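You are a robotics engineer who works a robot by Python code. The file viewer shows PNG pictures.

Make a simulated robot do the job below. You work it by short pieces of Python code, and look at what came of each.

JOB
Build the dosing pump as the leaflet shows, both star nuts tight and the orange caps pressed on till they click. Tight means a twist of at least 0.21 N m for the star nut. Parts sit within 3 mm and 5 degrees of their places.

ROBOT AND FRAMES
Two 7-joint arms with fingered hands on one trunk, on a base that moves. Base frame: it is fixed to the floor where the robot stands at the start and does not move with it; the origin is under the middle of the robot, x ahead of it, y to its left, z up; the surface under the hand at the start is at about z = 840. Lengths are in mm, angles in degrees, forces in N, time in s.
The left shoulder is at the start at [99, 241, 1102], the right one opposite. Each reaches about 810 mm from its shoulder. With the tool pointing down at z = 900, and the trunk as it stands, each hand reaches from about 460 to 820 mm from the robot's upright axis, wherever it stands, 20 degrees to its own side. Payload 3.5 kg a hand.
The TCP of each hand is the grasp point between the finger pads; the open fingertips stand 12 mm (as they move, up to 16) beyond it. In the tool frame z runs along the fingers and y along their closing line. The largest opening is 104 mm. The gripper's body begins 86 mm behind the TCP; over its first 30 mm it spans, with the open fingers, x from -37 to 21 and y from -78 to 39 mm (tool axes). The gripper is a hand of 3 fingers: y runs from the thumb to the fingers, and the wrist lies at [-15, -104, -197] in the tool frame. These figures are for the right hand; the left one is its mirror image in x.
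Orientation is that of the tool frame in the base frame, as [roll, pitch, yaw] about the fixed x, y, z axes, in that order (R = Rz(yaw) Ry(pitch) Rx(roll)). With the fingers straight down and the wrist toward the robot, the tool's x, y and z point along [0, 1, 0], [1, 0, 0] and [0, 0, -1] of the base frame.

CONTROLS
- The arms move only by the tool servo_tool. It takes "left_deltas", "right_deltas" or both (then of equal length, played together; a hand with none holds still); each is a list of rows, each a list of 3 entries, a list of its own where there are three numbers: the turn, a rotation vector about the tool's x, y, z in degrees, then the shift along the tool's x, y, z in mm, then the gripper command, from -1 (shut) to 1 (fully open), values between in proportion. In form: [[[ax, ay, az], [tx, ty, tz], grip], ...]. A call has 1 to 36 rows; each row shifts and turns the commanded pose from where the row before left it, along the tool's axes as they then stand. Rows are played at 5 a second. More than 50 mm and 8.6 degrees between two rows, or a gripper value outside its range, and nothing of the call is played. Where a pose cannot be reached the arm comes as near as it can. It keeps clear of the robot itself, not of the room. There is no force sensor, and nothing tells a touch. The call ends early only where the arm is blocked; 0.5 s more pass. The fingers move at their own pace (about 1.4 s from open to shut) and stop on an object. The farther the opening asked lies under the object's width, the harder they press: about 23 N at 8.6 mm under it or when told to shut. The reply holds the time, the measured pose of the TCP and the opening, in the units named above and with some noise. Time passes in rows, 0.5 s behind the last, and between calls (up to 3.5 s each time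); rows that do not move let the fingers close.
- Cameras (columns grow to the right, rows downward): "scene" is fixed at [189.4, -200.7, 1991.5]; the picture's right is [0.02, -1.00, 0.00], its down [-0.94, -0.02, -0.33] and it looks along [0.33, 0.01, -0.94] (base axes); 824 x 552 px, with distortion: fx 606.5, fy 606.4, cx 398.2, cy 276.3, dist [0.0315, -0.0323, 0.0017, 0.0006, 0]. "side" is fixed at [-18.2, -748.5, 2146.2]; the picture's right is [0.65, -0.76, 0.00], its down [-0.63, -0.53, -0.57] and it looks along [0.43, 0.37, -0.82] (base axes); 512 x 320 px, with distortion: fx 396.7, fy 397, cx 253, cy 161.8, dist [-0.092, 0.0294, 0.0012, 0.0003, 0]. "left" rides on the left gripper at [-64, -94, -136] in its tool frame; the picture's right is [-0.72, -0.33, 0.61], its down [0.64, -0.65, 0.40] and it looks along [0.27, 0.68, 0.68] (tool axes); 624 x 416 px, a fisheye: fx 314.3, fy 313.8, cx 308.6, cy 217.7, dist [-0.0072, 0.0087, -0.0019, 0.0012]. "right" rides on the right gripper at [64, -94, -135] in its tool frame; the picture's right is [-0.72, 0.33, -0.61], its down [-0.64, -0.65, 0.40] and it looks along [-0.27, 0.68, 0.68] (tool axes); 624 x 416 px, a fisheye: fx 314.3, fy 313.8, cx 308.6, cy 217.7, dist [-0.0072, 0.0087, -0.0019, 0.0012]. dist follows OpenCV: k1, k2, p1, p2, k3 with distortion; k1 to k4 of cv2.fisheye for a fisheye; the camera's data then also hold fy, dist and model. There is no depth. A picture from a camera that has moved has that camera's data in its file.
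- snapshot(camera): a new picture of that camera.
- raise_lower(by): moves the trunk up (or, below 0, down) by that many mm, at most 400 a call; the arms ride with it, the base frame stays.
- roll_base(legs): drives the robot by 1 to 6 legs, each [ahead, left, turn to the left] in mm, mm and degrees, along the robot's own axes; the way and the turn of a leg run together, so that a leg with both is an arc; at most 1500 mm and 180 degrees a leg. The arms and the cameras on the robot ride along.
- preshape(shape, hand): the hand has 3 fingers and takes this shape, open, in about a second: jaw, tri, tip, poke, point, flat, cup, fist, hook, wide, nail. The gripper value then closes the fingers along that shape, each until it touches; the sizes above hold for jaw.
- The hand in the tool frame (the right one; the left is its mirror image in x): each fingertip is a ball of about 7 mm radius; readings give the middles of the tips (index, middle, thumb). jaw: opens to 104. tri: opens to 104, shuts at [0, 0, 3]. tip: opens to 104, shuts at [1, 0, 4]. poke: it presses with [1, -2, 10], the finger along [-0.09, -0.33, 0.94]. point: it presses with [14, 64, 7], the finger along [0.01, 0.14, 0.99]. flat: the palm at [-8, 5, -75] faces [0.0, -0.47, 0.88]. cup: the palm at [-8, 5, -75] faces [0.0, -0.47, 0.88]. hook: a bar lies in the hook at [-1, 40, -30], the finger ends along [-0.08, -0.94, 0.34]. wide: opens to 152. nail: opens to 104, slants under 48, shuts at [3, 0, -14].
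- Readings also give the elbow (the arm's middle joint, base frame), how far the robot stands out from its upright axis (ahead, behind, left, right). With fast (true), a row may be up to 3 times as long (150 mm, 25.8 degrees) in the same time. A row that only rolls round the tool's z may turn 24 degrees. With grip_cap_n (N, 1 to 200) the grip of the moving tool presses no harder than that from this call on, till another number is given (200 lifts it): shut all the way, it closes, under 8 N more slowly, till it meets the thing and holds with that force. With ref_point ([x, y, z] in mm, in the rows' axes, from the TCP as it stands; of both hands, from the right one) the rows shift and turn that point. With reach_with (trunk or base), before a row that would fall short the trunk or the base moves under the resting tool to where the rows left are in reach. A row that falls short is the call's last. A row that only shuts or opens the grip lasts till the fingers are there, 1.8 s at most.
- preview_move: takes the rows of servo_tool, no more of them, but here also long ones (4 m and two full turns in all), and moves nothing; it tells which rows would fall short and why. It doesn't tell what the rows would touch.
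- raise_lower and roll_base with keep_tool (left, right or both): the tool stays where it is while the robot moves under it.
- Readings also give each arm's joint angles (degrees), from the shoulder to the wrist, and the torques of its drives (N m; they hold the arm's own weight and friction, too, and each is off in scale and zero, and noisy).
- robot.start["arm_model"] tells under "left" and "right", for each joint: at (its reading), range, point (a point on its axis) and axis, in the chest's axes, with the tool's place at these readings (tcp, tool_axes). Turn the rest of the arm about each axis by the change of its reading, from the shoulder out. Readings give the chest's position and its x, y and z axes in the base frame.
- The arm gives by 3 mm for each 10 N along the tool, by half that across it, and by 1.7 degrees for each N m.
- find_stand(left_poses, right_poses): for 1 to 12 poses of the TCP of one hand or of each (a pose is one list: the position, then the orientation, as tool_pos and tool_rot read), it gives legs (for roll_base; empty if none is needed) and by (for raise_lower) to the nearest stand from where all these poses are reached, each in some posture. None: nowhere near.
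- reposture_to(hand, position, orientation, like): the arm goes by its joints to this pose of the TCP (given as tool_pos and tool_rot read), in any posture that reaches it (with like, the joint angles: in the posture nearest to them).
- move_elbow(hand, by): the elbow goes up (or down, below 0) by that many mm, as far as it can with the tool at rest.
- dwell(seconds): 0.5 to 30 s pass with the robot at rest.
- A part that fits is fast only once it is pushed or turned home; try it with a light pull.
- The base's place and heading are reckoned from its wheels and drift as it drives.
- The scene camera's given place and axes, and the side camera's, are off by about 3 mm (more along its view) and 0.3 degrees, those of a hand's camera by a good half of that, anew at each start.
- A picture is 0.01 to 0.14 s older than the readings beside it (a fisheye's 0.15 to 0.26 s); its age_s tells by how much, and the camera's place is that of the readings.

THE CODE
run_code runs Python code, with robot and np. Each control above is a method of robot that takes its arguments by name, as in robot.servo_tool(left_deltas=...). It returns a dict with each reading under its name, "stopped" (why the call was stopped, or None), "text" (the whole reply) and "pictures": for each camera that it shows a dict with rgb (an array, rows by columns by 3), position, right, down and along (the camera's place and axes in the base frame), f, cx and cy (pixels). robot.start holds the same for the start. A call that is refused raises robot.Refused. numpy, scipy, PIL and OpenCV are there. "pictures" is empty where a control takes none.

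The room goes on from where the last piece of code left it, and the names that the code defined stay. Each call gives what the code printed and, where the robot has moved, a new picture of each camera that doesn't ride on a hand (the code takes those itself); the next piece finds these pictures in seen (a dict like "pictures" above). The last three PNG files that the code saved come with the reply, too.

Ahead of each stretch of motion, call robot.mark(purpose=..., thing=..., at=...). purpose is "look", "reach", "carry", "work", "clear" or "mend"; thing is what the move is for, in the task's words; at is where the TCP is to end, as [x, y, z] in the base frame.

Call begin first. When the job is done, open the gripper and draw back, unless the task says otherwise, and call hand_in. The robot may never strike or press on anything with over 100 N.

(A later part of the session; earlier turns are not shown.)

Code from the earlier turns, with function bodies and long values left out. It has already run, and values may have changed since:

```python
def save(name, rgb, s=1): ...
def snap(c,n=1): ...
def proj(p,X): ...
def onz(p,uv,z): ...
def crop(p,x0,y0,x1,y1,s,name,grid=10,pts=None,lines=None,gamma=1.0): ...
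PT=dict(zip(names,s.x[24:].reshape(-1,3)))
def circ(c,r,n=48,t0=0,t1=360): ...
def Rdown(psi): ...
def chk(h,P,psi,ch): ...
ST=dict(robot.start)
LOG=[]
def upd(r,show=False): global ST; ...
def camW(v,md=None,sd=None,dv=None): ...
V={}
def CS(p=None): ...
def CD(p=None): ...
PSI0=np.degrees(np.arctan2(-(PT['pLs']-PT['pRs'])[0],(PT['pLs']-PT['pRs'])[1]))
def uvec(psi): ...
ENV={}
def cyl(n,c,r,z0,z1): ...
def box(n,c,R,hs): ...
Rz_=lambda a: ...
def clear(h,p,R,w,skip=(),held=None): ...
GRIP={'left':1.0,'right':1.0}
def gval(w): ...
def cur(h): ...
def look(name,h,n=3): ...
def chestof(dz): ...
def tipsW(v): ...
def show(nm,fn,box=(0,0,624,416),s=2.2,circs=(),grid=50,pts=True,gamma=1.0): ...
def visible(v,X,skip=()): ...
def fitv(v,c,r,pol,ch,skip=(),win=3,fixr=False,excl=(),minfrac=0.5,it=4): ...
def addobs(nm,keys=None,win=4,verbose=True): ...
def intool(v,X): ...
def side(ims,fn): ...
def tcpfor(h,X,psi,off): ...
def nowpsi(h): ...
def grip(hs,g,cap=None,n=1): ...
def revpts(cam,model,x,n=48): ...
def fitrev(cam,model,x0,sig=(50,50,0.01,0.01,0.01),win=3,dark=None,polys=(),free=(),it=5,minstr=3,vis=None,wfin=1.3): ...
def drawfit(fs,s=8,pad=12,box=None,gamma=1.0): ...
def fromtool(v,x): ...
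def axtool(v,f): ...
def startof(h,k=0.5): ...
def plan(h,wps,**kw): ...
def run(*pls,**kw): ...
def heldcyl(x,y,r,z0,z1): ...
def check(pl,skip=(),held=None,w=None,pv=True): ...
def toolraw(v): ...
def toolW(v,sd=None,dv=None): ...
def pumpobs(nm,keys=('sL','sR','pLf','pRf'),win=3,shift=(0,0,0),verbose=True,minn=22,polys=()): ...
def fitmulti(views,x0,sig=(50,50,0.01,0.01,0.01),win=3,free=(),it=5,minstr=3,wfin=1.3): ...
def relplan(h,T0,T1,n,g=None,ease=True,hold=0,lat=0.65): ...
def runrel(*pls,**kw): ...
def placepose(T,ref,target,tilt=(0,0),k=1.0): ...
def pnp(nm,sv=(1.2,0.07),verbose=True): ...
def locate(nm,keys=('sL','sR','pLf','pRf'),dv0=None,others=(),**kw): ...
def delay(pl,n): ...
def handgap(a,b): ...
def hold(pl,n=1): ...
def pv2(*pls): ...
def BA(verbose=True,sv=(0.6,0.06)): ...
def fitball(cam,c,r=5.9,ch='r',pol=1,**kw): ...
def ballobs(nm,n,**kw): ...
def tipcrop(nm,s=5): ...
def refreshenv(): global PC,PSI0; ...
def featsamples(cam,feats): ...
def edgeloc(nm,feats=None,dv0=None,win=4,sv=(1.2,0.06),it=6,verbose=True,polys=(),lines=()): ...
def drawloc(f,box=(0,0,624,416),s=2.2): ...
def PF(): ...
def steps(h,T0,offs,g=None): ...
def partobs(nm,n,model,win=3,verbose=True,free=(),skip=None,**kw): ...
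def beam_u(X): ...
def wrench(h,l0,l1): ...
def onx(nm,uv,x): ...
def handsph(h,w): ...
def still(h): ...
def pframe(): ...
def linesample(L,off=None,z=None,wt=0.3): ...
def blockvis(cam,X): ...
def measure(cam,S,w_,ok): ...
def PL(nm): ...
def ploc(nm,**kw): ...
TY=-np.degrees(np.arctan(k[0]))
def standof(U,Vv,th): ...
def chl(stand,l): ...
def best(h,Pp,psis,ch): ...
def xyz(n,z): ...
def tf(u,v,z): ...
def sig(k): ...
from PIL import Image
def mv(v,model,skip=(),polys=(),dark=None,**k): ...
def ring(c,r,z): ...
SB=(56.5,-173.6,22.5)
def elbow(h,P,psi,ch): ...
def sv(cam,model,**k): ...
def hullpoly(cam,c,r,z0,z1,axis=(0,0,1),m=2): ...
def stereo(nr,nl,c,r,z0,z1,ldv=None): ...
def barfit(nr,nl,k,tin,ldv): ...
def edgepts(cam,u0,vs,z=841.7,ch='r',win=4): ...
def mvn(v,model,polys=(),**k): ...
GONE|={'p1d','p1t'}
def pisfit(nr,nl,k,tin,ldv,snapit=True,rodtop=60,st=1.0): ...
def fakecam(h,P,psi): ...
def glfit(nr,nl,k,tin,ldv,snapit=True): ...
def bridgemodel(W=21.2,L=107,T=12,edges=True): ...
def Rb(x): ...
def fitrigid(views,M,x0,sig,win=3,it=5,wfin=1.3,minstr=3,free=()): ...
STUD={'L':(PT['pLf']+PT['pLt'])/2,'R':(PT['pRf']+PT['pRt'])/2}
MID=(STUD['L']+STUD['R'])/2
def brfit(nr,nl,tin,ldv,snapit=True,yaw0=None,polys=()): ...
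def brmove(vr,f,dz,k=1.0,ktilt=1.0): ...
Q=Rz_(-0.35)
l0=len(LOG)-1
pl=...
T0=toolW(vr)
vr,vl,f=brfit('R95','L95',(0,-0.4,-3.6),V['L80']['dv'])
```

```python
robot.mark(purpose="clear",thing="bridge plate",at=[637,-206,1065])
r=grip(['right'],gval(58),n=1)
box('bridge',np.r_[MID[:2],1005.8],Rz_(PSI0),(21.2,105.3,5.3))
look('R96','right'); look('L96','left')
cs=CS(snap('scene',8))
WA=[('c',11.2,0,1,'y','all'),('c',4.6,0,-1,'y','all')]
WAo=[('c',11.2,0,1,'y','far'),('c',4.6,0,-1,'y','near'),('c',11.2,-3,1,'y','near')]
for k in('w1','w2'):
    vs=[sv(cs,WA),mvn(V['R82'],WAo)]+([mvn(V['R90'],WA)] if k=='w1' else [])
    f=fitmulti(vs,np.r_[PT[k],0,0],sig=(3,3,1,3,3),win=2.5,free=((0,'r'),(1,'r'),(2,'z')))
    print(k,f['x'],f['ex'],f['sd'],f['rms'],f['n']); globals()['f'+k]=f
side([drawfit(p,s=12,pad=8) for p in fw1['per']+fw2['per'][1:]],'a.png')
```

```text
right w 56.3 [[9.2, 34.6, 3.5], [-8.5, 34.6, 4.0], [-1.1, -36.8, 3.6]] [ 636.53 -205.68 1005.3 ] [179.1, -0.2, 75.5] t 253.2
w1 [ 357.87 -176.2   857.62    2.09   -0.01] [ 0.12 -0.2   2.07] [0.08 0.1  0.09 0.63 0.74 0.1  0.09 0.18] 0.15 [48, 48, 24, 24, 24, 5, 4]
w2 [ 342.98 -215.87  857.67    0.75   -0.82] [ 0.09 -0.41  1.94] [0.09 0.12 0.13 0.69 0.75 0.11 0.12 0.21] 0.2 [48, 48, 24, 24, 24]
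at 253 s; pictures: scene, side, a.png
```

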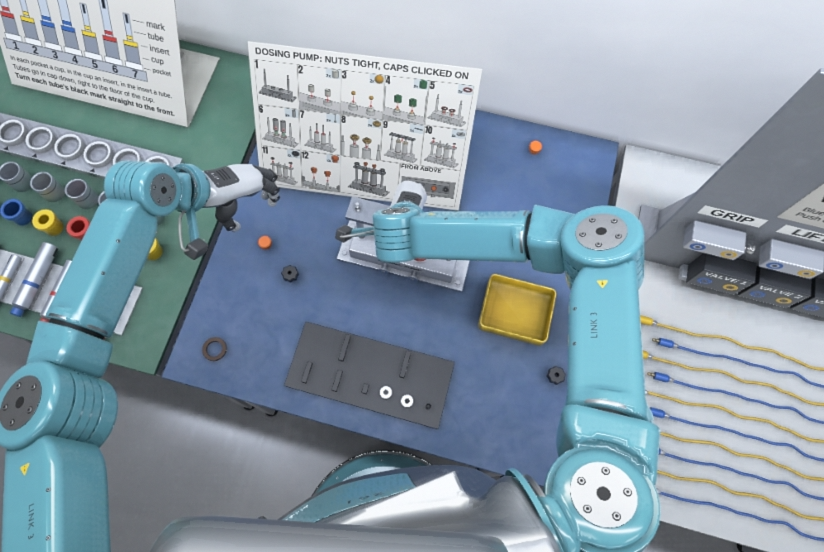

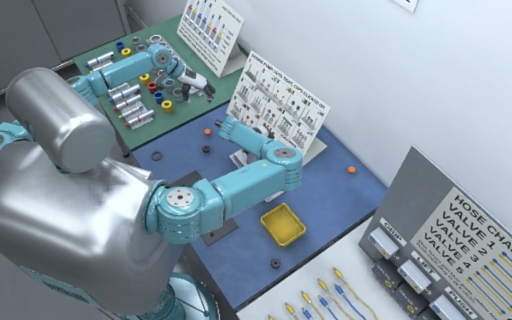

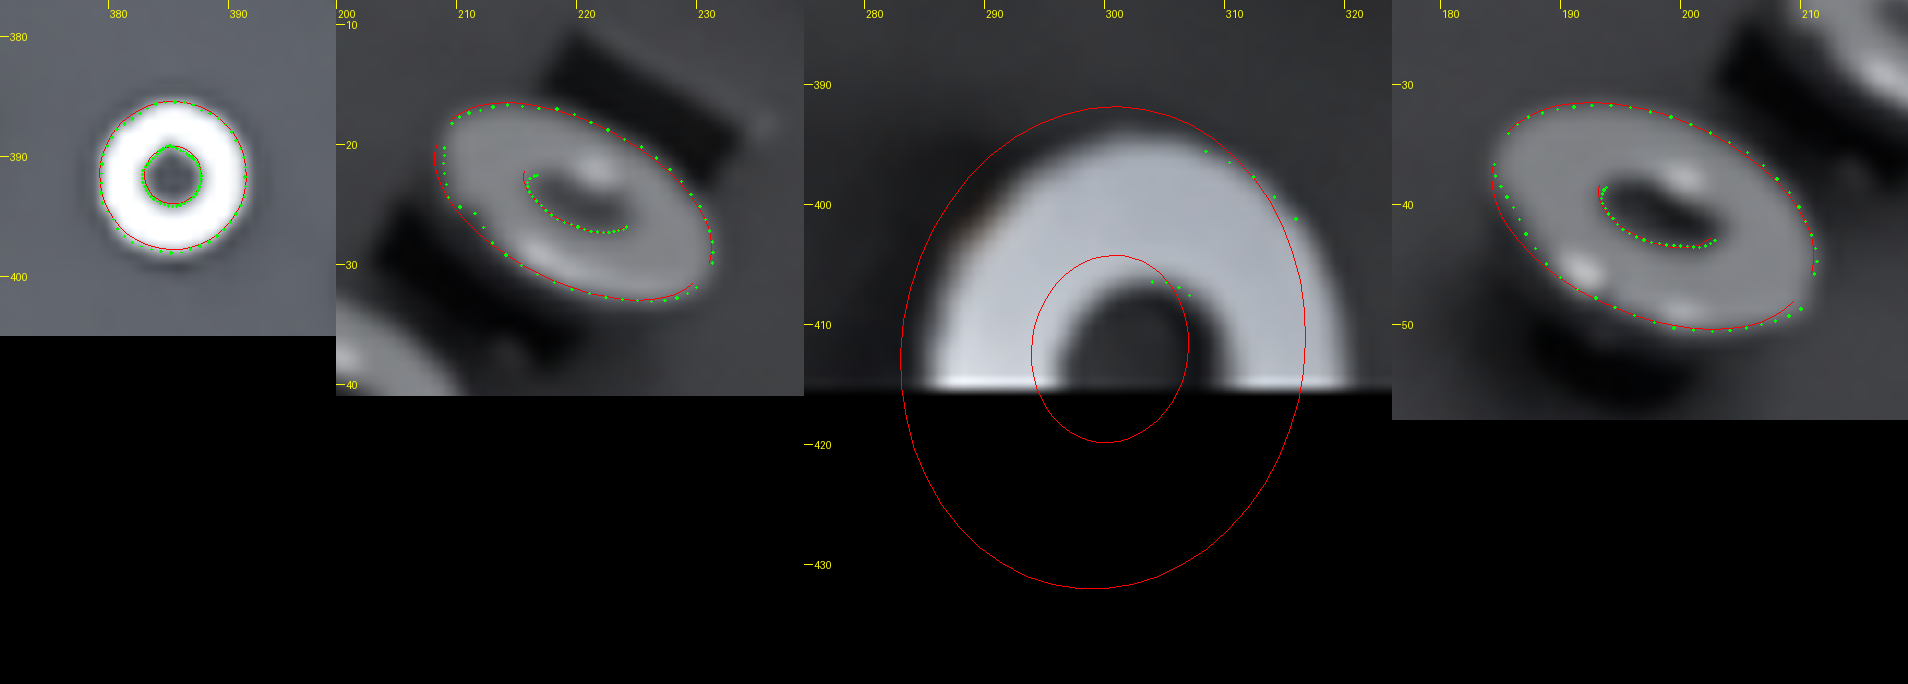

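```python
PT['w1']=np.array([357.7,-176.3,857.9]); PT['w2']=np.array([342.8,-215.9,857.9])
for k in('w1','w2'): cyl(k,PT[k],11.2,854.5,858)
box('mat',np.array([390,-147,843]),Rz_(TY),(64,150,2.3)); box('srib',np.r_[PT['w1'][:2]+42*uvec(TY+90)[:2],850],Rz_(TY),(10.5,5.5,4.7)); cyl('cup',PT['w2']-44*uvec(TY+90),6,845,852.5)
box('w1rib',np.r_[PT['w1'][:2],850],Rz_(TY),(10.5,5.5,4.7))
for k,c_ in (('rib1',(340,344)),('rib2',(405,364))): pass
A=onz(cs,(344.3,347.5),855.7).ravel(); B=onz(cs,(405,364.5),855.7).ravel(); print(A,B,onz(cs,(365,388.5),854.5),onz(cs,(428,406),852))
box('rib1',np.r_[A[:2],850],Rz_(TY),(26,5.5,5.7)); box('rib2',np.r_[B[:2],850],Rz_(TY),(26,5.5,5.7))
ps=-2; xy=tcpfor('right',PT['w2'],ps,(0,-1.0)); p0=startof('right')[0]
pl=plan('right',[(p0[0],p0[1],1045,-14),(605,-204,1074,-13),(480,-208,1020,-8),(xy[0]+14,xy[1]+1,925,ps),(xy[0],xy[1],888,ps),(xy[0],xy[1],860.5,ps)],slow=(20,10),g=gval(37),gspan=(0.3,0.7))
c,ok=check(pl,skip=('table','mat'))
if c>5.5 and ok:
    robot.mark(purpose="reach",thing="washer",at=[float(xy[0]),float(xy[1]),860])
    r=run(hold(pl,2)); print(ST['right_fingertips'],ST['right_joint angles'])
    look('R97','right'); v=V['R97']; ploc('R97',win=5)
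    WAo=[('c',11.2,-0.4,1,'y','far'),('c',4.5,-0.2,-1,'y','near'),('c',11.2,-1.3,1,'y','near')]
    f=fitmulti([mvn(v,WAo)],np.r_[PT['w2'],0,0],sig=(3,3,.5,.01,.01),win=5,free=(((0,2),'r'),(1,'r')))
    print(f['x'],f['ex'],f['sd'],f['rms'],f['n'],intool(v,f['x'][:3]))
    side([drawfit(f['per'][0],s=9,pad=25),Image.fromarray(v['pic']['rgb']).resize((936,624))],'b.png')
```

```text
[440.   -95.78 855.7 ] [ 409.48 -211.85  855.7 ] [ 363.38 -137.95  854.5 ] [ 333.8  -255.48  852.  ]
right 17 rows; clearance [(4.0, 'rib2', 17.0, 1), (6.3, 'w2', 17.0, 20), (7.3, 'bridge', 0.7, 0), (13.7, 'glR', 0.0, 10)] every row is in reach
at 253 s; pictures: scene, side
```

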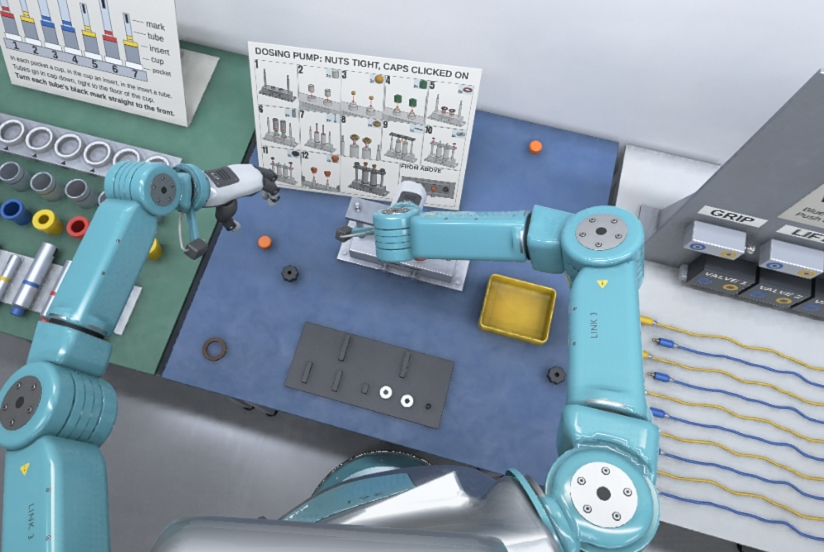

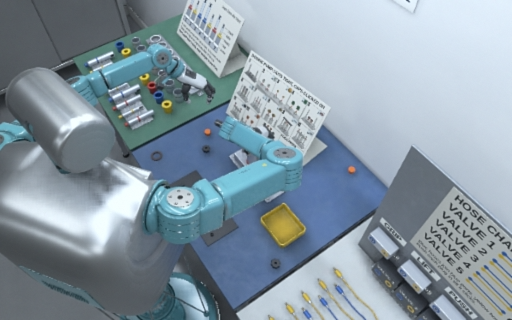

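```python
for ps in (-30,-20,-14,-2,15,30,45,60,76):
    print(ps,[ (k,clear('right',np.r_[tcpfor('right',PT[k],ps,(0,-1)),860],Rdown(ps),37,('table','mat',k,'w1rib' if k=='w1' else '')+(('w2',) if k=='w1' else ()))[0],chk('right',np.r_[PT[k][:2],860],ps,chl(SB,290))) for k in('w2','w1')])
```

```text
-30 [('w2', (12.2, 'rib2', 0), (18, 6)), ('w1', (0.4, 'rib2', 11), (17, 6))]
-20 [('w2', (7.7, 'rib2', 1), (21, 6)), ('w1', (0.3, 'rib2', 11), (20, 6))]
-14 [('w2', (5.5, 'rib2', 1), (23, 6)), ('w1', (1.1, 'rib2', 10), (22, 6))]
-2 [('w2', (3.7, 'rib2', 1), (29, 6)), ('w1', (4.8, 'rib2', 10), (28, 6))]
15 [('w2', (3.2, 'rib2', 11), (31, 4)), ('w1', (12.8, 'rib2', 10), (36, 4))]
30 [('w2', (1.3, 'rib2', 11), (30, 4)), ('w1', (7.2, 'srib', 0), (34, 4))]
45 [('w2', (-1.9, 'w1', 1), (30, 4)), ('w1', (3.0, 'srib', 1), (34, 4))]
60 [('w2', (-3.1, 'w1', 0), (31, 4)), ('w1', (2.0, 'srib', 1), (35, 4))]
76 [('w2', (-2.1, 'w1', 11), (34, 4)), ('w1', (1.3, 'srib', 11), (38, 4))]
at 253 s; pictures: none, as the robot has not moved
```

```python
ps=-20; xy=tcpfor('right',PT['w2'],ps,(0,-1.0)); p0=startof('right')[0]
pl=plan('right',[(p0[0],p0[1],1045,-14),(605,-204,1074,-14),(480,-208,1020,-17),(xy[0]+14,xy[1]+1,925,ps),(xy[0],xy[1],888,ps),(xy[0],xy[1],860.5,ps)],slow=(20,10),g=gval(37),gspan=(0.3,0.7))
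c,ok=check(pl,skip=('table','mat'))
WAo=[('c',11.2,-0.4,1,'y','far'),('c',4.5,-0.2,-1,'y','near'),('c',11.2,-1.3,1,'y','near')]
if c>5.5 and ok:
    robot.mark(purpose="reach",thing="washer",at=[float(xy[0]),float(xy[1]),860])
    r=run(hold(pl,3)); print(ST['right_fingertips'],ST['right_joint angles'])
    look('R97','right'); v=V['R97']; ploc('R97',win=5)
    f=fitmulti([mvn(v,WAo)],np.r_[PT['w2'],0,0],sig=(3,3,.5,.01,.01),win=5,free=(((0,2),'r'),(1,'r')))
    print(f['x'],f['ex'],f['sd'],f['rms'],f['n'],intool(v,f['x'][:3]))
    side([drawfit(f['per'][0],s=9,pad=25),Image.fromarray(v['pic']['rgb']).resize((936,624))],'b.png')
```

```text
right 16 rows; clearance [(6.3, 'w2', 16.0, 20), (7.3, 'bridge', 0.7, 0), (8.0, 'rib2', 16.0, 1), (13.7, 'glR', 0.0, 10)] every row is in reach
right at [ 344.05 -216.87  859.2 ] err [ 0.31 -0.63 -1.3 ] rot [180.0, -0.1, 70.0] w 36.6 t 257.1
[[9.0, 25.8, 4.0], [-8.7, 24.5, 3.1], [0.4, -25.8, 3.8]] [45.9, 23.6, -117.7, 107.2, 13.2, -101.3, 151.2]
R97 dv [-0.63  0.64  0.32  0.01 -0.01 -0.  ] sd [0.83 0.51 0.41] rms 0.15 [0, 0, 24, 20, 0, 100, 47, 7, 47, 0, 27]
[ 341.6  -216.93  857.89    0.     -0.  ] [0.18 0.12] [0.23 0.32 0.5  0.01 0.01 0.06 0.08] 0.2 [24, 24, 24] [-1.12 -1.34  2.57]
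at 257 s; pictures: scene, side, b.png
```

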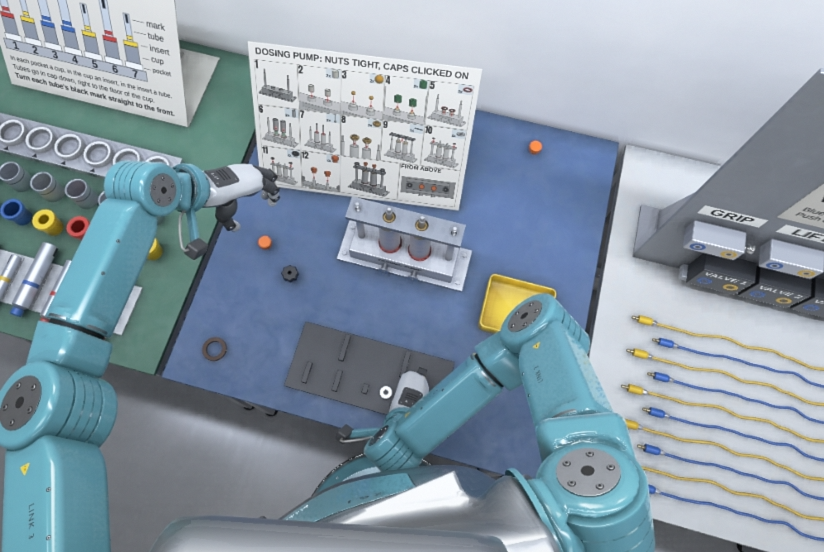

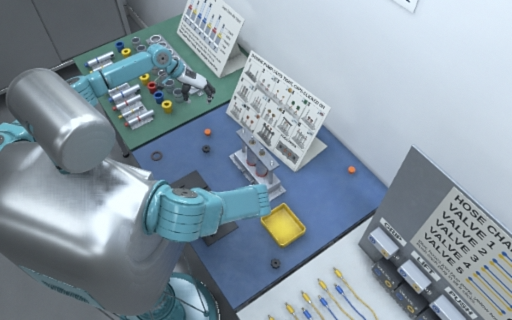

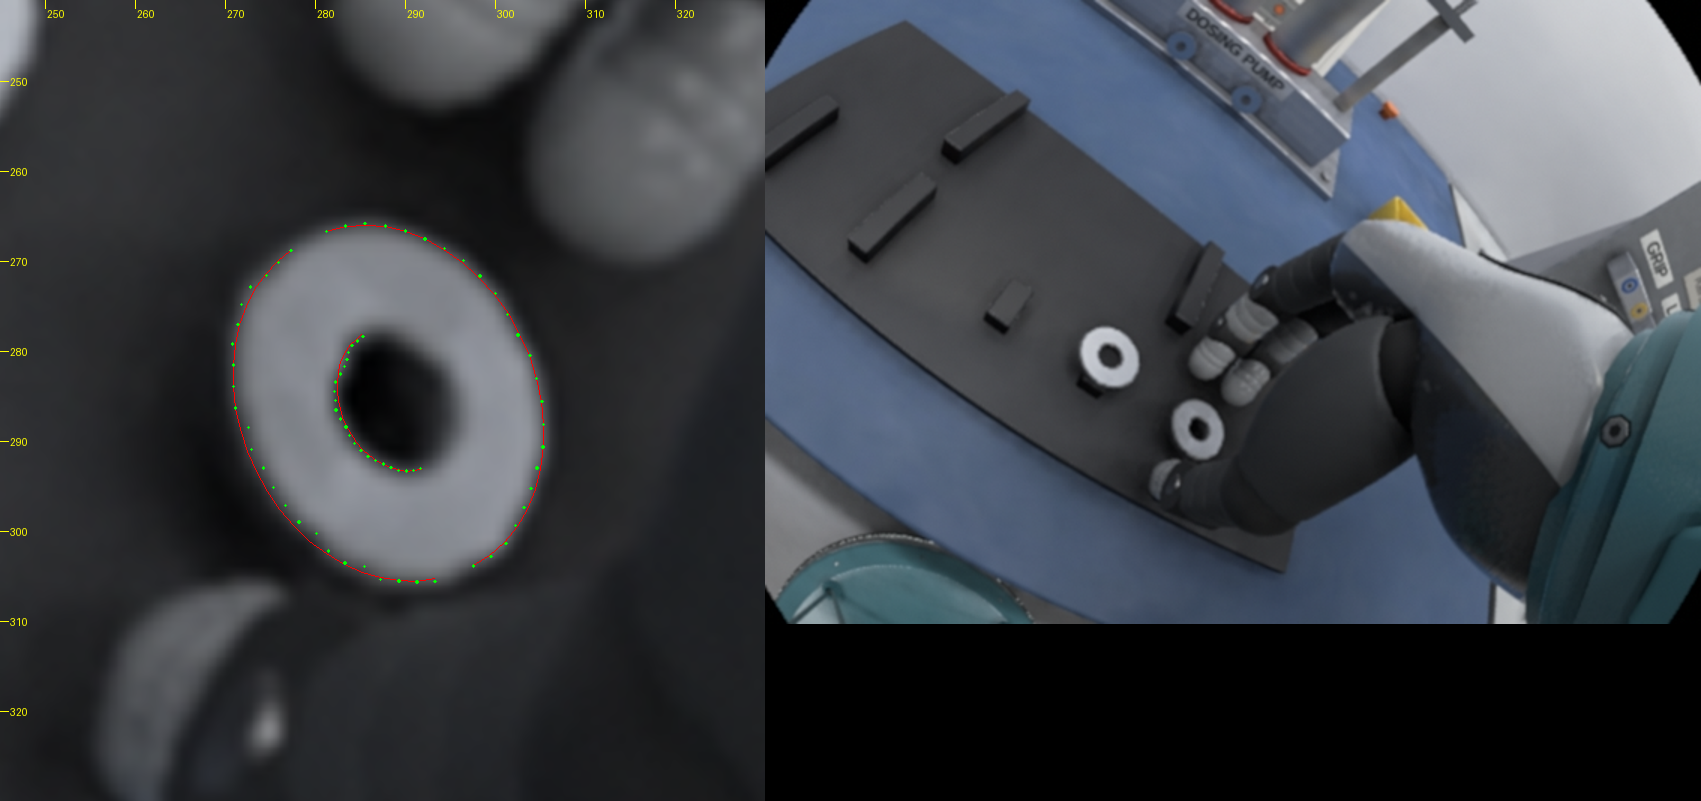

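```python
r=grip(['right'],-1,cap=5,n=5)
look('R98','right'); v=V['R98']; ploc('R98',win=5)
WAo=[('c',11.3,-0.4,1,'y','far'),('c',4.6,-0.2,-1,'y','all'),('c',11.3,-1.3,1,'y','near')]
f=fitmulti([mv(v,WAo,('w2','mat'))],np.r_[fromtool(v,(-0.5,-1.5,2)),0,0],sig=(3,3,1,5,5),win=4)
print(f['x'],f['ex'],f['sd'],f['rms'],f['n'],intool(v,f['x'][:3]))
drawfit(f['per'][0],s=10,pad=25).save('b.png')
```

```text
right w 13.3 [[9.2, 11.2, 3.6], [-9.1, 13.6, 4.4], [-0.1, -17.7, 2.4]] [ 344.45 -216.77  858.8 ] [180.0, -0.2, 70.0] t 258.9
R98 dv [-0.54  0.59  0.34  0.01 -0.01 -0.  ] sd [0.8  0.5  0.41] rms 0.15 [0, 0, 24, 21, 0, 100, 47, 7, 47, 0, 27]
[ 342.08 -218.04  858.45    0.66    2.97] [] [0.47 0.61 0.95 1.27 2.71] 0.19 [2, 27, 10] [-2.13 -0.95  1.64]
at 259 s; pictures: scene, side, b.png
```

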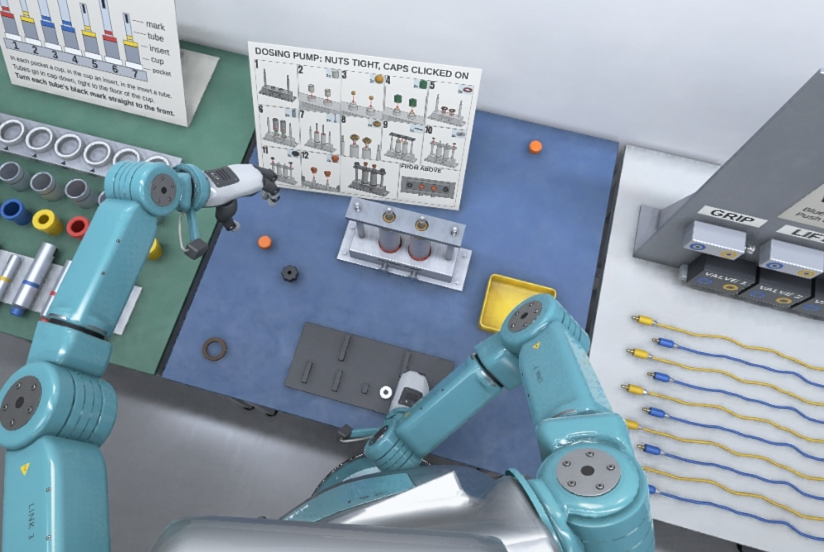

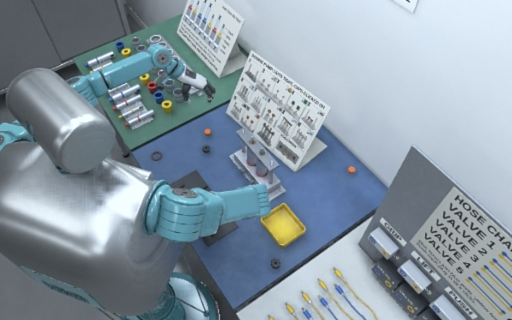

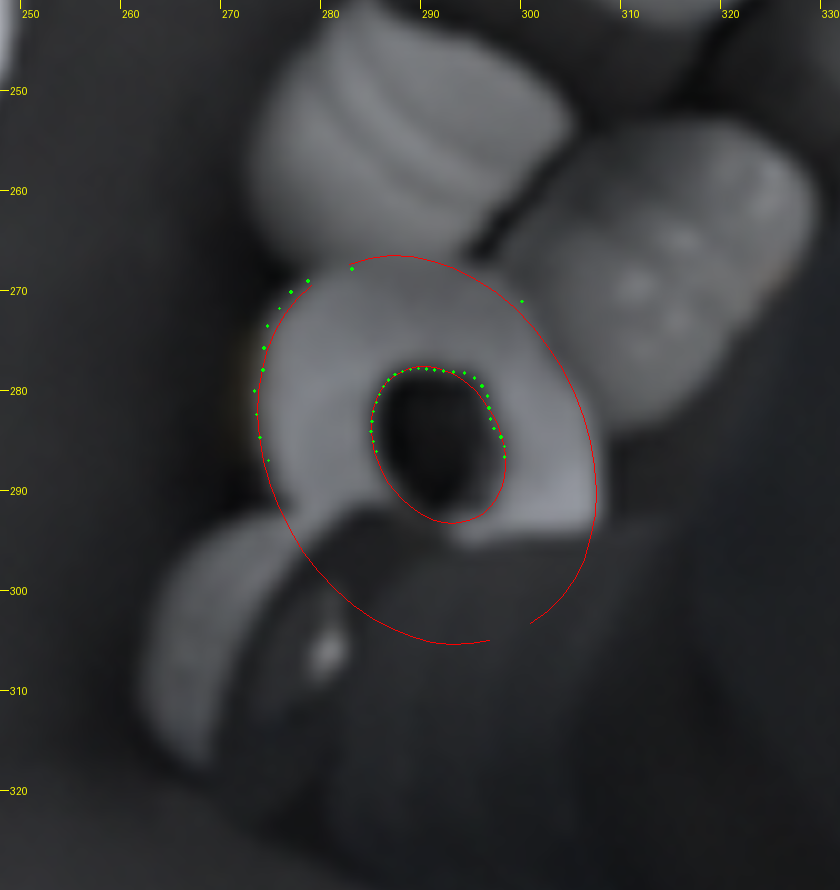

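```python
GONE.add('w2'); ENV.pop('w2',None); cyl('cup2',PT['w2'],6,845,854.5)
HW=heldcyl(-2,-1,11.3,1,6)
ps=-12; xy=tcpfor('right',STUD['R']+np.array([-0.4,0.8,0]),ps,(-2,-1)); p0=startof('right')[0]
pl=plan('right',[(p0[0]+1,p0[1],895,-20),(420,-238,1000,-17),(550,-275,1060,-13),(xy[0]-7,xy[1]+2,1058,ps),(xy[0],xy[1],1044,ps)],vmax=40)
c,ok=check(pl,held=HW,w=14,skip=('table','mat','cup2'))
def wfit(nr,nl,k,tin,ldv,snapit=True):
    if snapit: look(nr,'right'); look(nl,'left')
    vr,vl=V[nr],V[nl]; ploc(nr); ploc(nl,dv0=ldv)
    TH=[(262,322),(262,300),(275,290),(286,289),(295,293),(312,291),(330,330)]
    def visl(X):
        o=camW(vl)['position']; p,R=toolW(vr); S=handsph('right',14); C=S[:,:3]@R.T+p; D=X-o; L=np.linalg.norm(D,axis=1); D=D/L[:,None]
        t=np.clip((C-o)@D.T,0,L[None,:]-4); return (np.linalg.norm((C-o)[:,None]-t[...,None]*D[None],axis=2)-S[:,3:4]).min(0)>-1
    M=[('c',11.3,-0.4,0,'y','far'),('c',4.6,-0.2,0,'y','all'),('c',11.3,-1.3,0,'y','near')]
    f=fitmulti([mvn(vr,M,polys=[TH]),dict(cam=camW(vl),model=M,vis=visl)],np.r_[fromtool(vr,tin),0,0],sig=(2,2,1,3,3),win=3)
    print('tilt',f['x'][3:],f['sd'],f['rms'],f['n'],'tool',intool(vr,f['x'][:3]),'top-stud',f['x'][:3]-np.r_[STUD[k][:2],1031])
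    for p in f['per']: p['lines']+=[proj(p['cam'],circ(np.r_[STUD[k][:2],1031],3.8))]
    side([drawfit(f['per'][0],s=9,pad=25),drawfit(f['per'][1],s=14,pad=15)],'a.png')
    return vr,vl,f
if c>5 and ok:
    robot.mark(purpose="carry",thing="washer",at=[float(xy[0]),float(xy[1]),1023])
    r=run(hold(pl,2)); print(ST['right_fingertips'],ST['right_joint angles'])
    vr,vl,f=wfit('R99','L99','R',(-2,-1,1.7),V['L80']['dv'])
```

```text
right 14 rows; clearance [(6.0, 'pRst', 14.0, 20), (13.4, 'rib2', 0.0, 1), (21.0, 'w1', 0.0, 0), (21.5, 'cup', 0.0, 10)] every row is in reach
right at [ 614.82 -289.8  1044.9 ] err [-0.25 -0.16  0.9 ] rot [179.9, -0.1, 77.9] w 0.1 t 262.2
[[8.3, 2.8, 4.2], [-8.5, 2.7, 3.8], [-0.8, -4.9, 3.0]] [78.4, 56.8, -104.0, 109.4, 35.3, -74.3, 103.9]
R99 dv [ 0.48 -0.49 -0.1   0.01  0.01 -0.11] sd [0.17 0.18 0.29] rms 0.1 [24, 24, 24, 24, 45, 52, 66, 0, 56, 21, 27]
L99 dv [ 0.65  0.43  0.4   0.04 -0.02 -0.08] sd [0.39 0.36 0.65] rms 0.2 [21, 14, 24, 20, 81, 77, 66, 16, 56, 27, 7]
tilt [-2.35  2.52] [0.21 0.19 0.27 1.36 1.54] 0.46 [4, 17, 8, 12, 27, 11] tool [-2.11 -0.96  4.02] top-stud [ 0.16 -0.01  9.84]
at 262 s; pictures: scene, side, a.png
```

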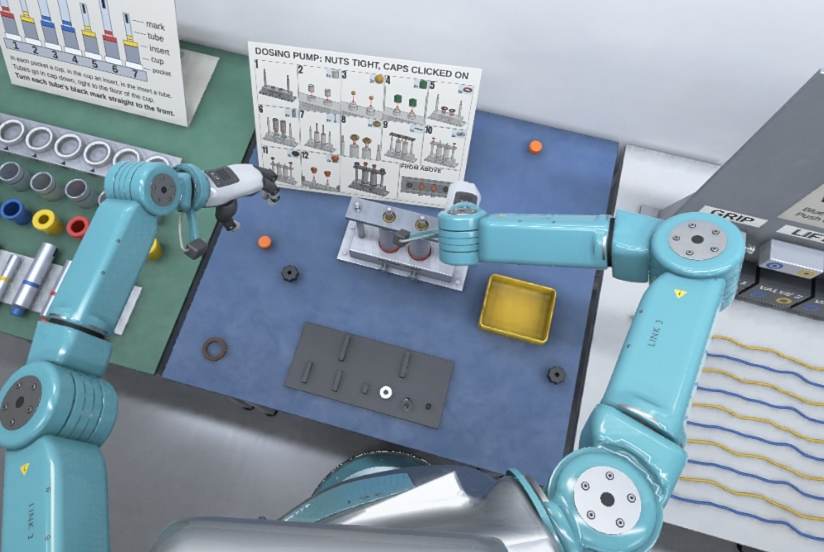

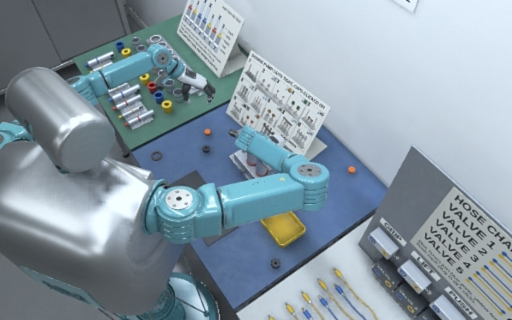

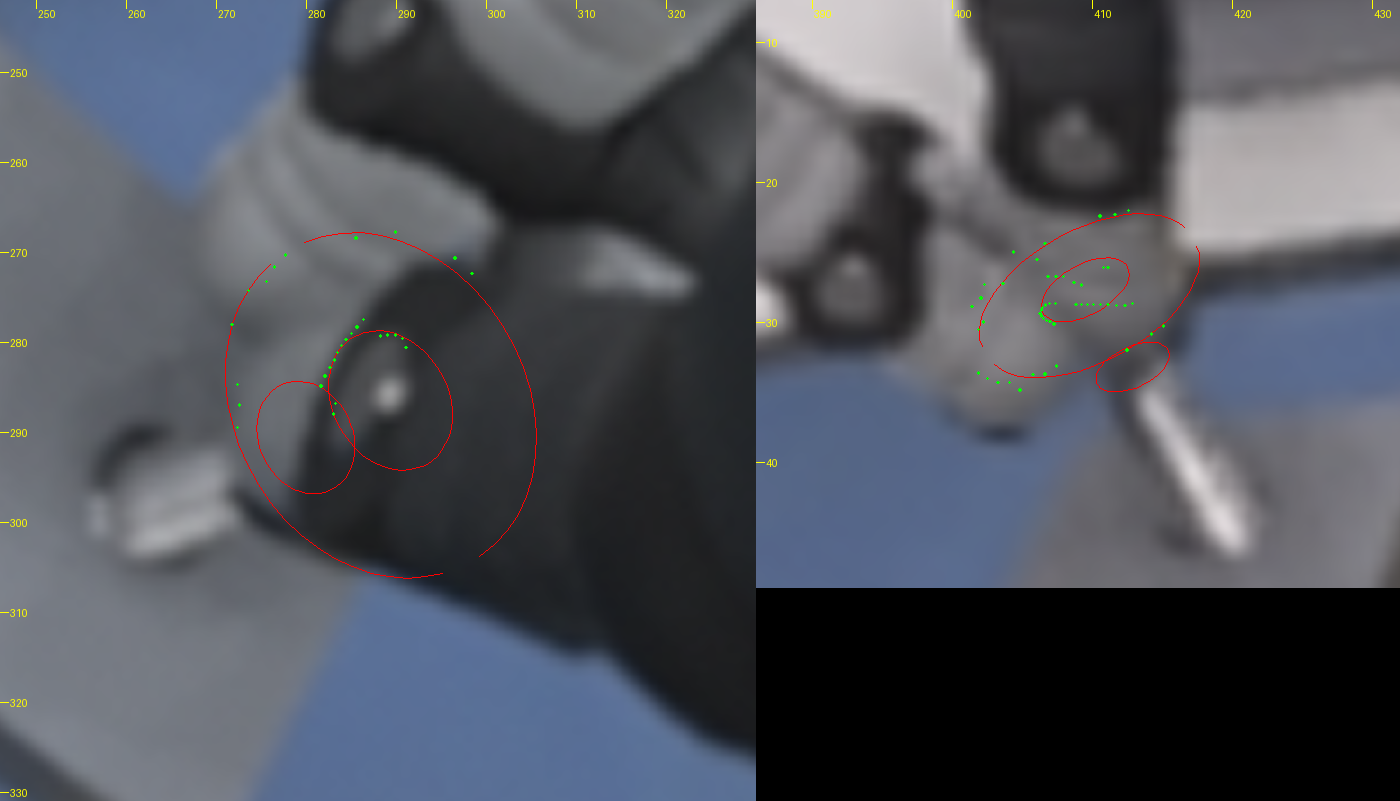

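```python
cs=CS(snap('scene',8)); cd=CD(snap('side',8))
side([crop(cs,370,375,440,430,12,None),crop(cd,185,200,245,250,12,None)],'a.png')
save('b.png',V['L99']['pic']['rgb'],2)
```

```text
at 262 s; pictures: a.png, b.png
```

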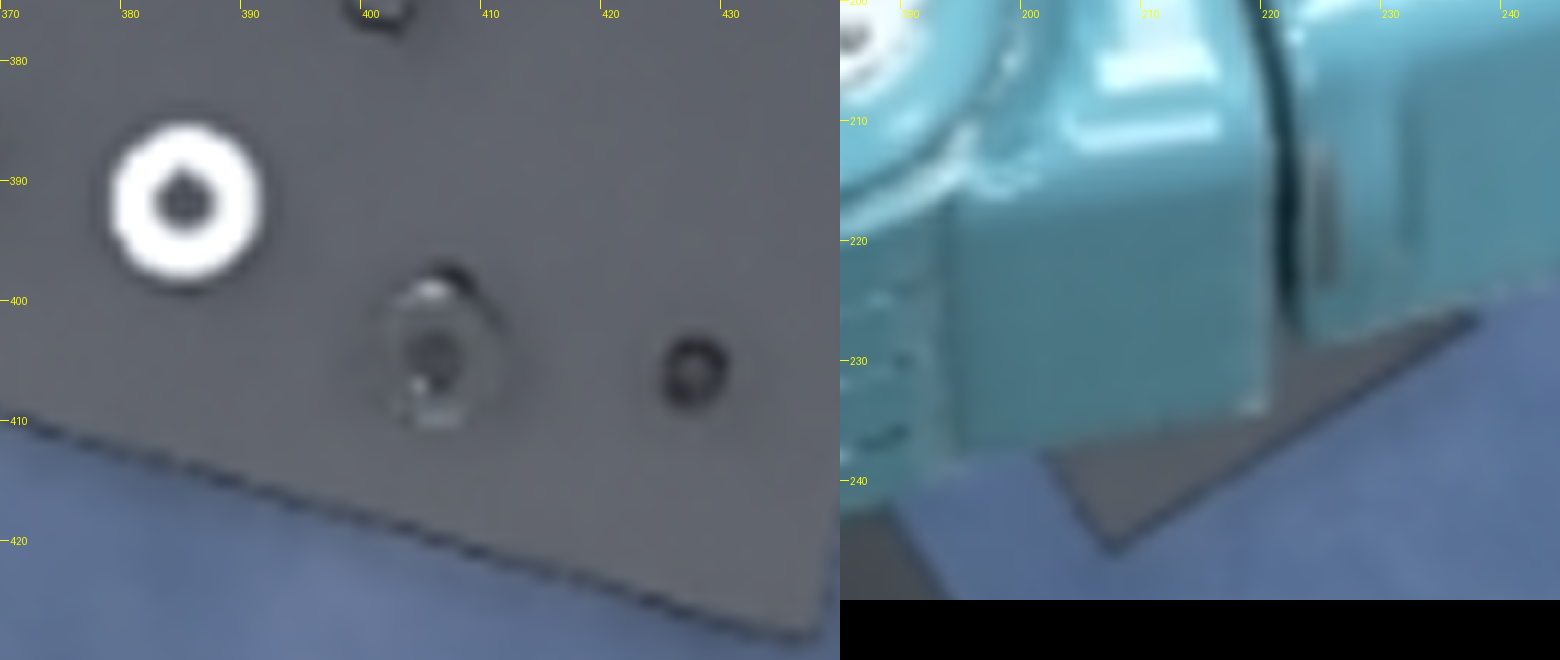

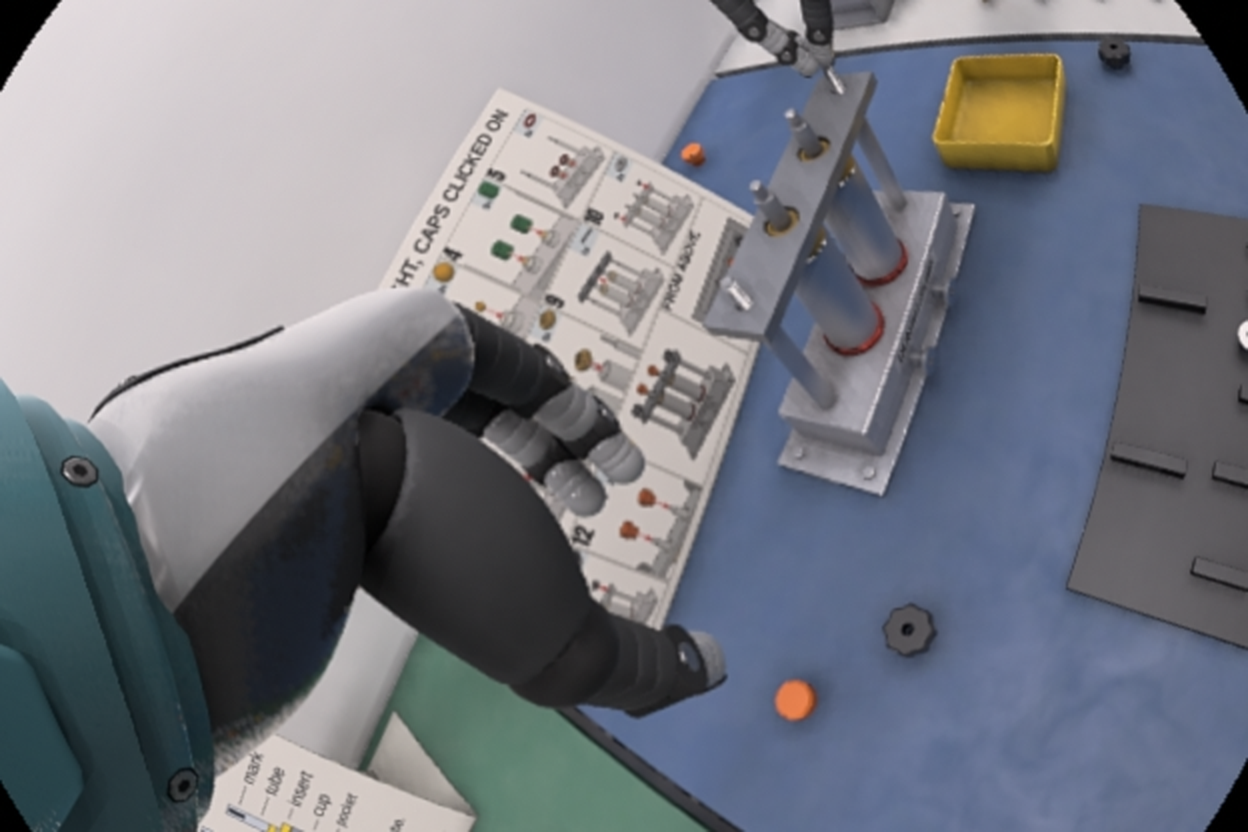

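```python
last=None
for l in LOG:
    for h in('left','right'):
        if h+'_shape' in l and l[h+'_shape'] not in('jaw',) and l['time']<180: print(l['time'],h,l[h+'_shape'],l[h+'_width'],l[h+'_fingertips'])
print([ (l['time'],l['left_width'],l['right_width']) for l in LOG if 'left_width' in l and l['time']<118 and min(l['left_width'],l['right_width'])<16][:30])
side([tipcrop('R97',6),tipcrop('R98',6)],'a.png')
```

```text
33.7 right tip 93.4 [[-0.3, 58.0, 2.6], [-9.3, -3.1, -43.5], [-0.4, -58.2, 2.3]]
37.2 right tip 27.1 [[1.0, 18.9, 2.7], [-8.6, -4.2, -48.8], [0.4, -19.1, 1.9]]
38.5 right tip 31.1 [[1.0, 21.5, 3.9], [-8.6, -4.2, -48.8], [-0.2, -22.9, 2.3]]
39.4 right tip 20.0 [[-0.3, 16.8, 3.8], [-8.6, -4.2, -48.8], [0.5, -17.9, 3.4]]
40.4 right tip 10.5 [[1.3, 11.6, 4.3], [-8.5, -3.8, -50.0], [0.6, -11.3, 3.1]]
44.8 right tip 7.2 [[1.3, 11.6, 4.3], [-9.1, -3.1, -54.9], [1.1, -11.1, 3.8]]
45.6 right tip 6.6 [[1.3, 11.6, 4.3], [-9.1, -3.1, -54.9], [0.2, -10.7, 3.6]]
47.4 right tip 23.6 [[-0.1, 21.1, 4.8], [-8.1, -4.6, -47.5], [0.3, -20.6, 3.6]]
51.5 right tip 25.2 [[-0.1, 22.1, 5.3], [-8.7, -4.1, -47.2], [0.4, -20.9, 3.3]]
53.1 right tip 28.6 [[0.4, 21.2, 3.5], [-8.7, -4.1, -47.2], [0.4, -20.9, 3.3]]
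54.8 right tip 6.1 [[1.0, 11.3, 4.1], [-7.4, -3.3, -52.3], [0.5, -11.9, 3.5]]
59.3 right tip 6.1 [[1.0, 11.3, 4.1], [-8.3, -3.6, -55.4], [0.5, -11.9, 3.5]]
60.2 right tip 6.1 [[1.0, 11.3, 4.1], [-8.3, -3.6, -55.4], [0.5, -11.9, 3.5]]
62.0 right tip 22.9 [[0.4, 20.6, 4.6], [-8.5, -4.5, -46.9], [-0.5, -21.3, 2.8]]
65.8 right tip 22.9 [[0.4, 20.6, 4.6], [-8.5, -4.5, -46.9], [-0.5, -21.3, 2.8]]
[(12.0, 12.6, 14.5), (15.7, 11.2, 12.5), (17.2, 12.4, 12.6), (18.0, 12.5, 12.7), (19.3, 12.5, 26.7), (23.0, 9.2, 27.1), (23.5, 9.2, 27.1), (24.8, 10.1, 27.1), (25.7, 11.1, 27.1), (40.4, 40.3, 10.5), (44.8, 40.3, 7.2), (45.6, 40.3, 6.6), (54.8, 40.3, 6.1), (59.3, 40.3, 6.1), (60.2, 40.3, 6.1)]
at 262 s; pictures: a.png
```

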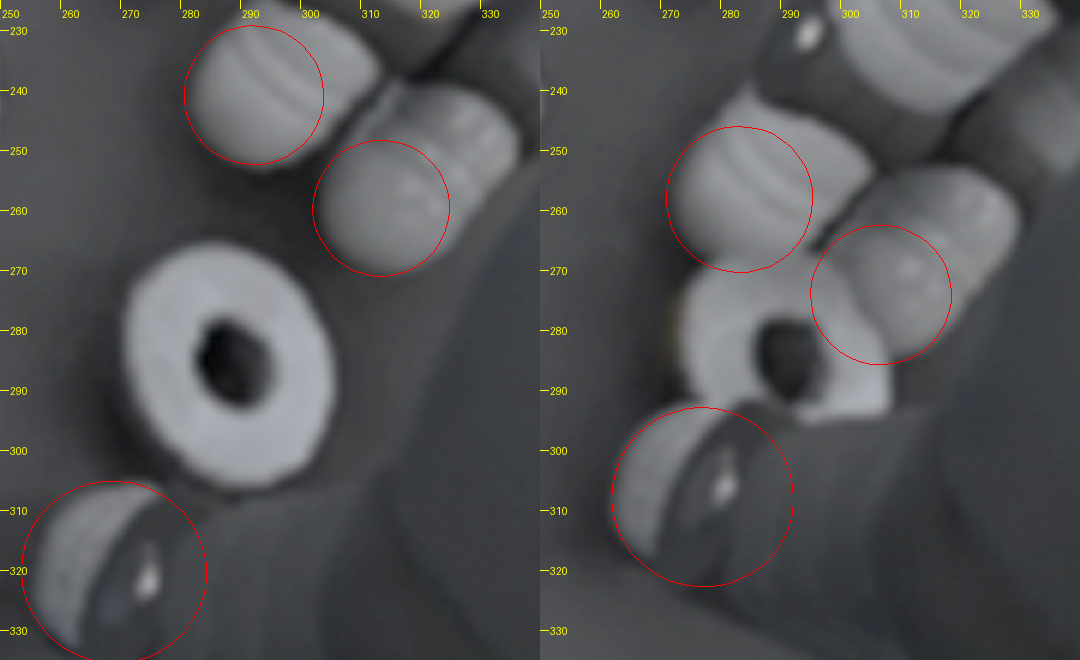

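```python
p0=startof('right')[0]
pl=plan('right',[(p0[0]-4,p0[1],1060,-12),(540,-275,1050,-4),(400,-232,975,22),(345,-216,925,35)],g=gval(60),gspan=(0.25,1.0))
c,ok=check(pl,skip=('pRst',))
if c>10 and ok:
    robot.mark(purpose="mend",thing="fallen washer",at=[335,-214,860])
    r=run(pl)
    r=upd(robot.preshape(shape='nail',hand='right')); GRIP['right']=1.0
    print(r['text'])
    look('R100','right'); look('L100','left'); save('a.png',V['R100']['pic']['rgb'],2.5)
```

```text
right 14 rows; clearance [(22.2, 'bridge', 0.0, 0), (32.9, 'pRs', 0.0, 10), (36.3, 'rodR', 0.0, 0), (56.4, 'w1', 14.0, 0)] every row is in reach
right at [ 345.45 -216.37  925.5 ] err [ 0.45 -0.37  0.5 ] rot [-180.0, 0.0, 124.7] w 57.5 t 265.5
time: 266.4
left_tool_pos: [599.8, 37.3, 1112.6]
left_tool_rot: [-180.0, -0.3, 44.0]
left_width: 53.2
left_shape: jaw
left_fingertips: [[-5.7, 33.3, 4.2], [10.3, 33.8, 3.3], [-0.3, -34.9, 3.3]]
left_joint angles: [75.1, 4.1, -70.5, 44.7, 86.6, -59.5, -36.8]
left_joint torques: [17.08, -1.23, 2.68, 2.05, 0.61, 0.62, 0.1]
left_elbow: [262.3, 169.3, 1318.4]
right_tool_pos: [346.0, -217.0, 925.7]
right_tool_rot: [180.0, -0.1, 124.6]
right_width: 96.8
right_shape: nail
right_fingertips: [[0.9, 58.4, 3.4], [-9.9, -3.1, -42.6], [-0.8, -58.1, 1.6]]
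right_joint angles: [54.8, 44.9, -123.3, 129.1, -10.4, -75.7, 105.1]
right_joint torques: [7.06, 1.82, 2.18, 2.95, -0.5, -0.18, 0.01]
right_elbow: [412.5, -495.9, 1243.9]
trunk travel left (down, up): [-489.0, 265.0]
robot x, y, heading: [56.5, -173.6, 22.5]
stands out: [627.0, 240.0, 310.0, 509.0]
chest position: [63.3, -167.9, 1395.1]
chest axes: [[0.9222, 0.3859, -0.0259], [-0.386, 0.9225, 0.0], [0.0239, 0.01, 0.9997]]
at 267 s; pictures: scene, side, a.png
```

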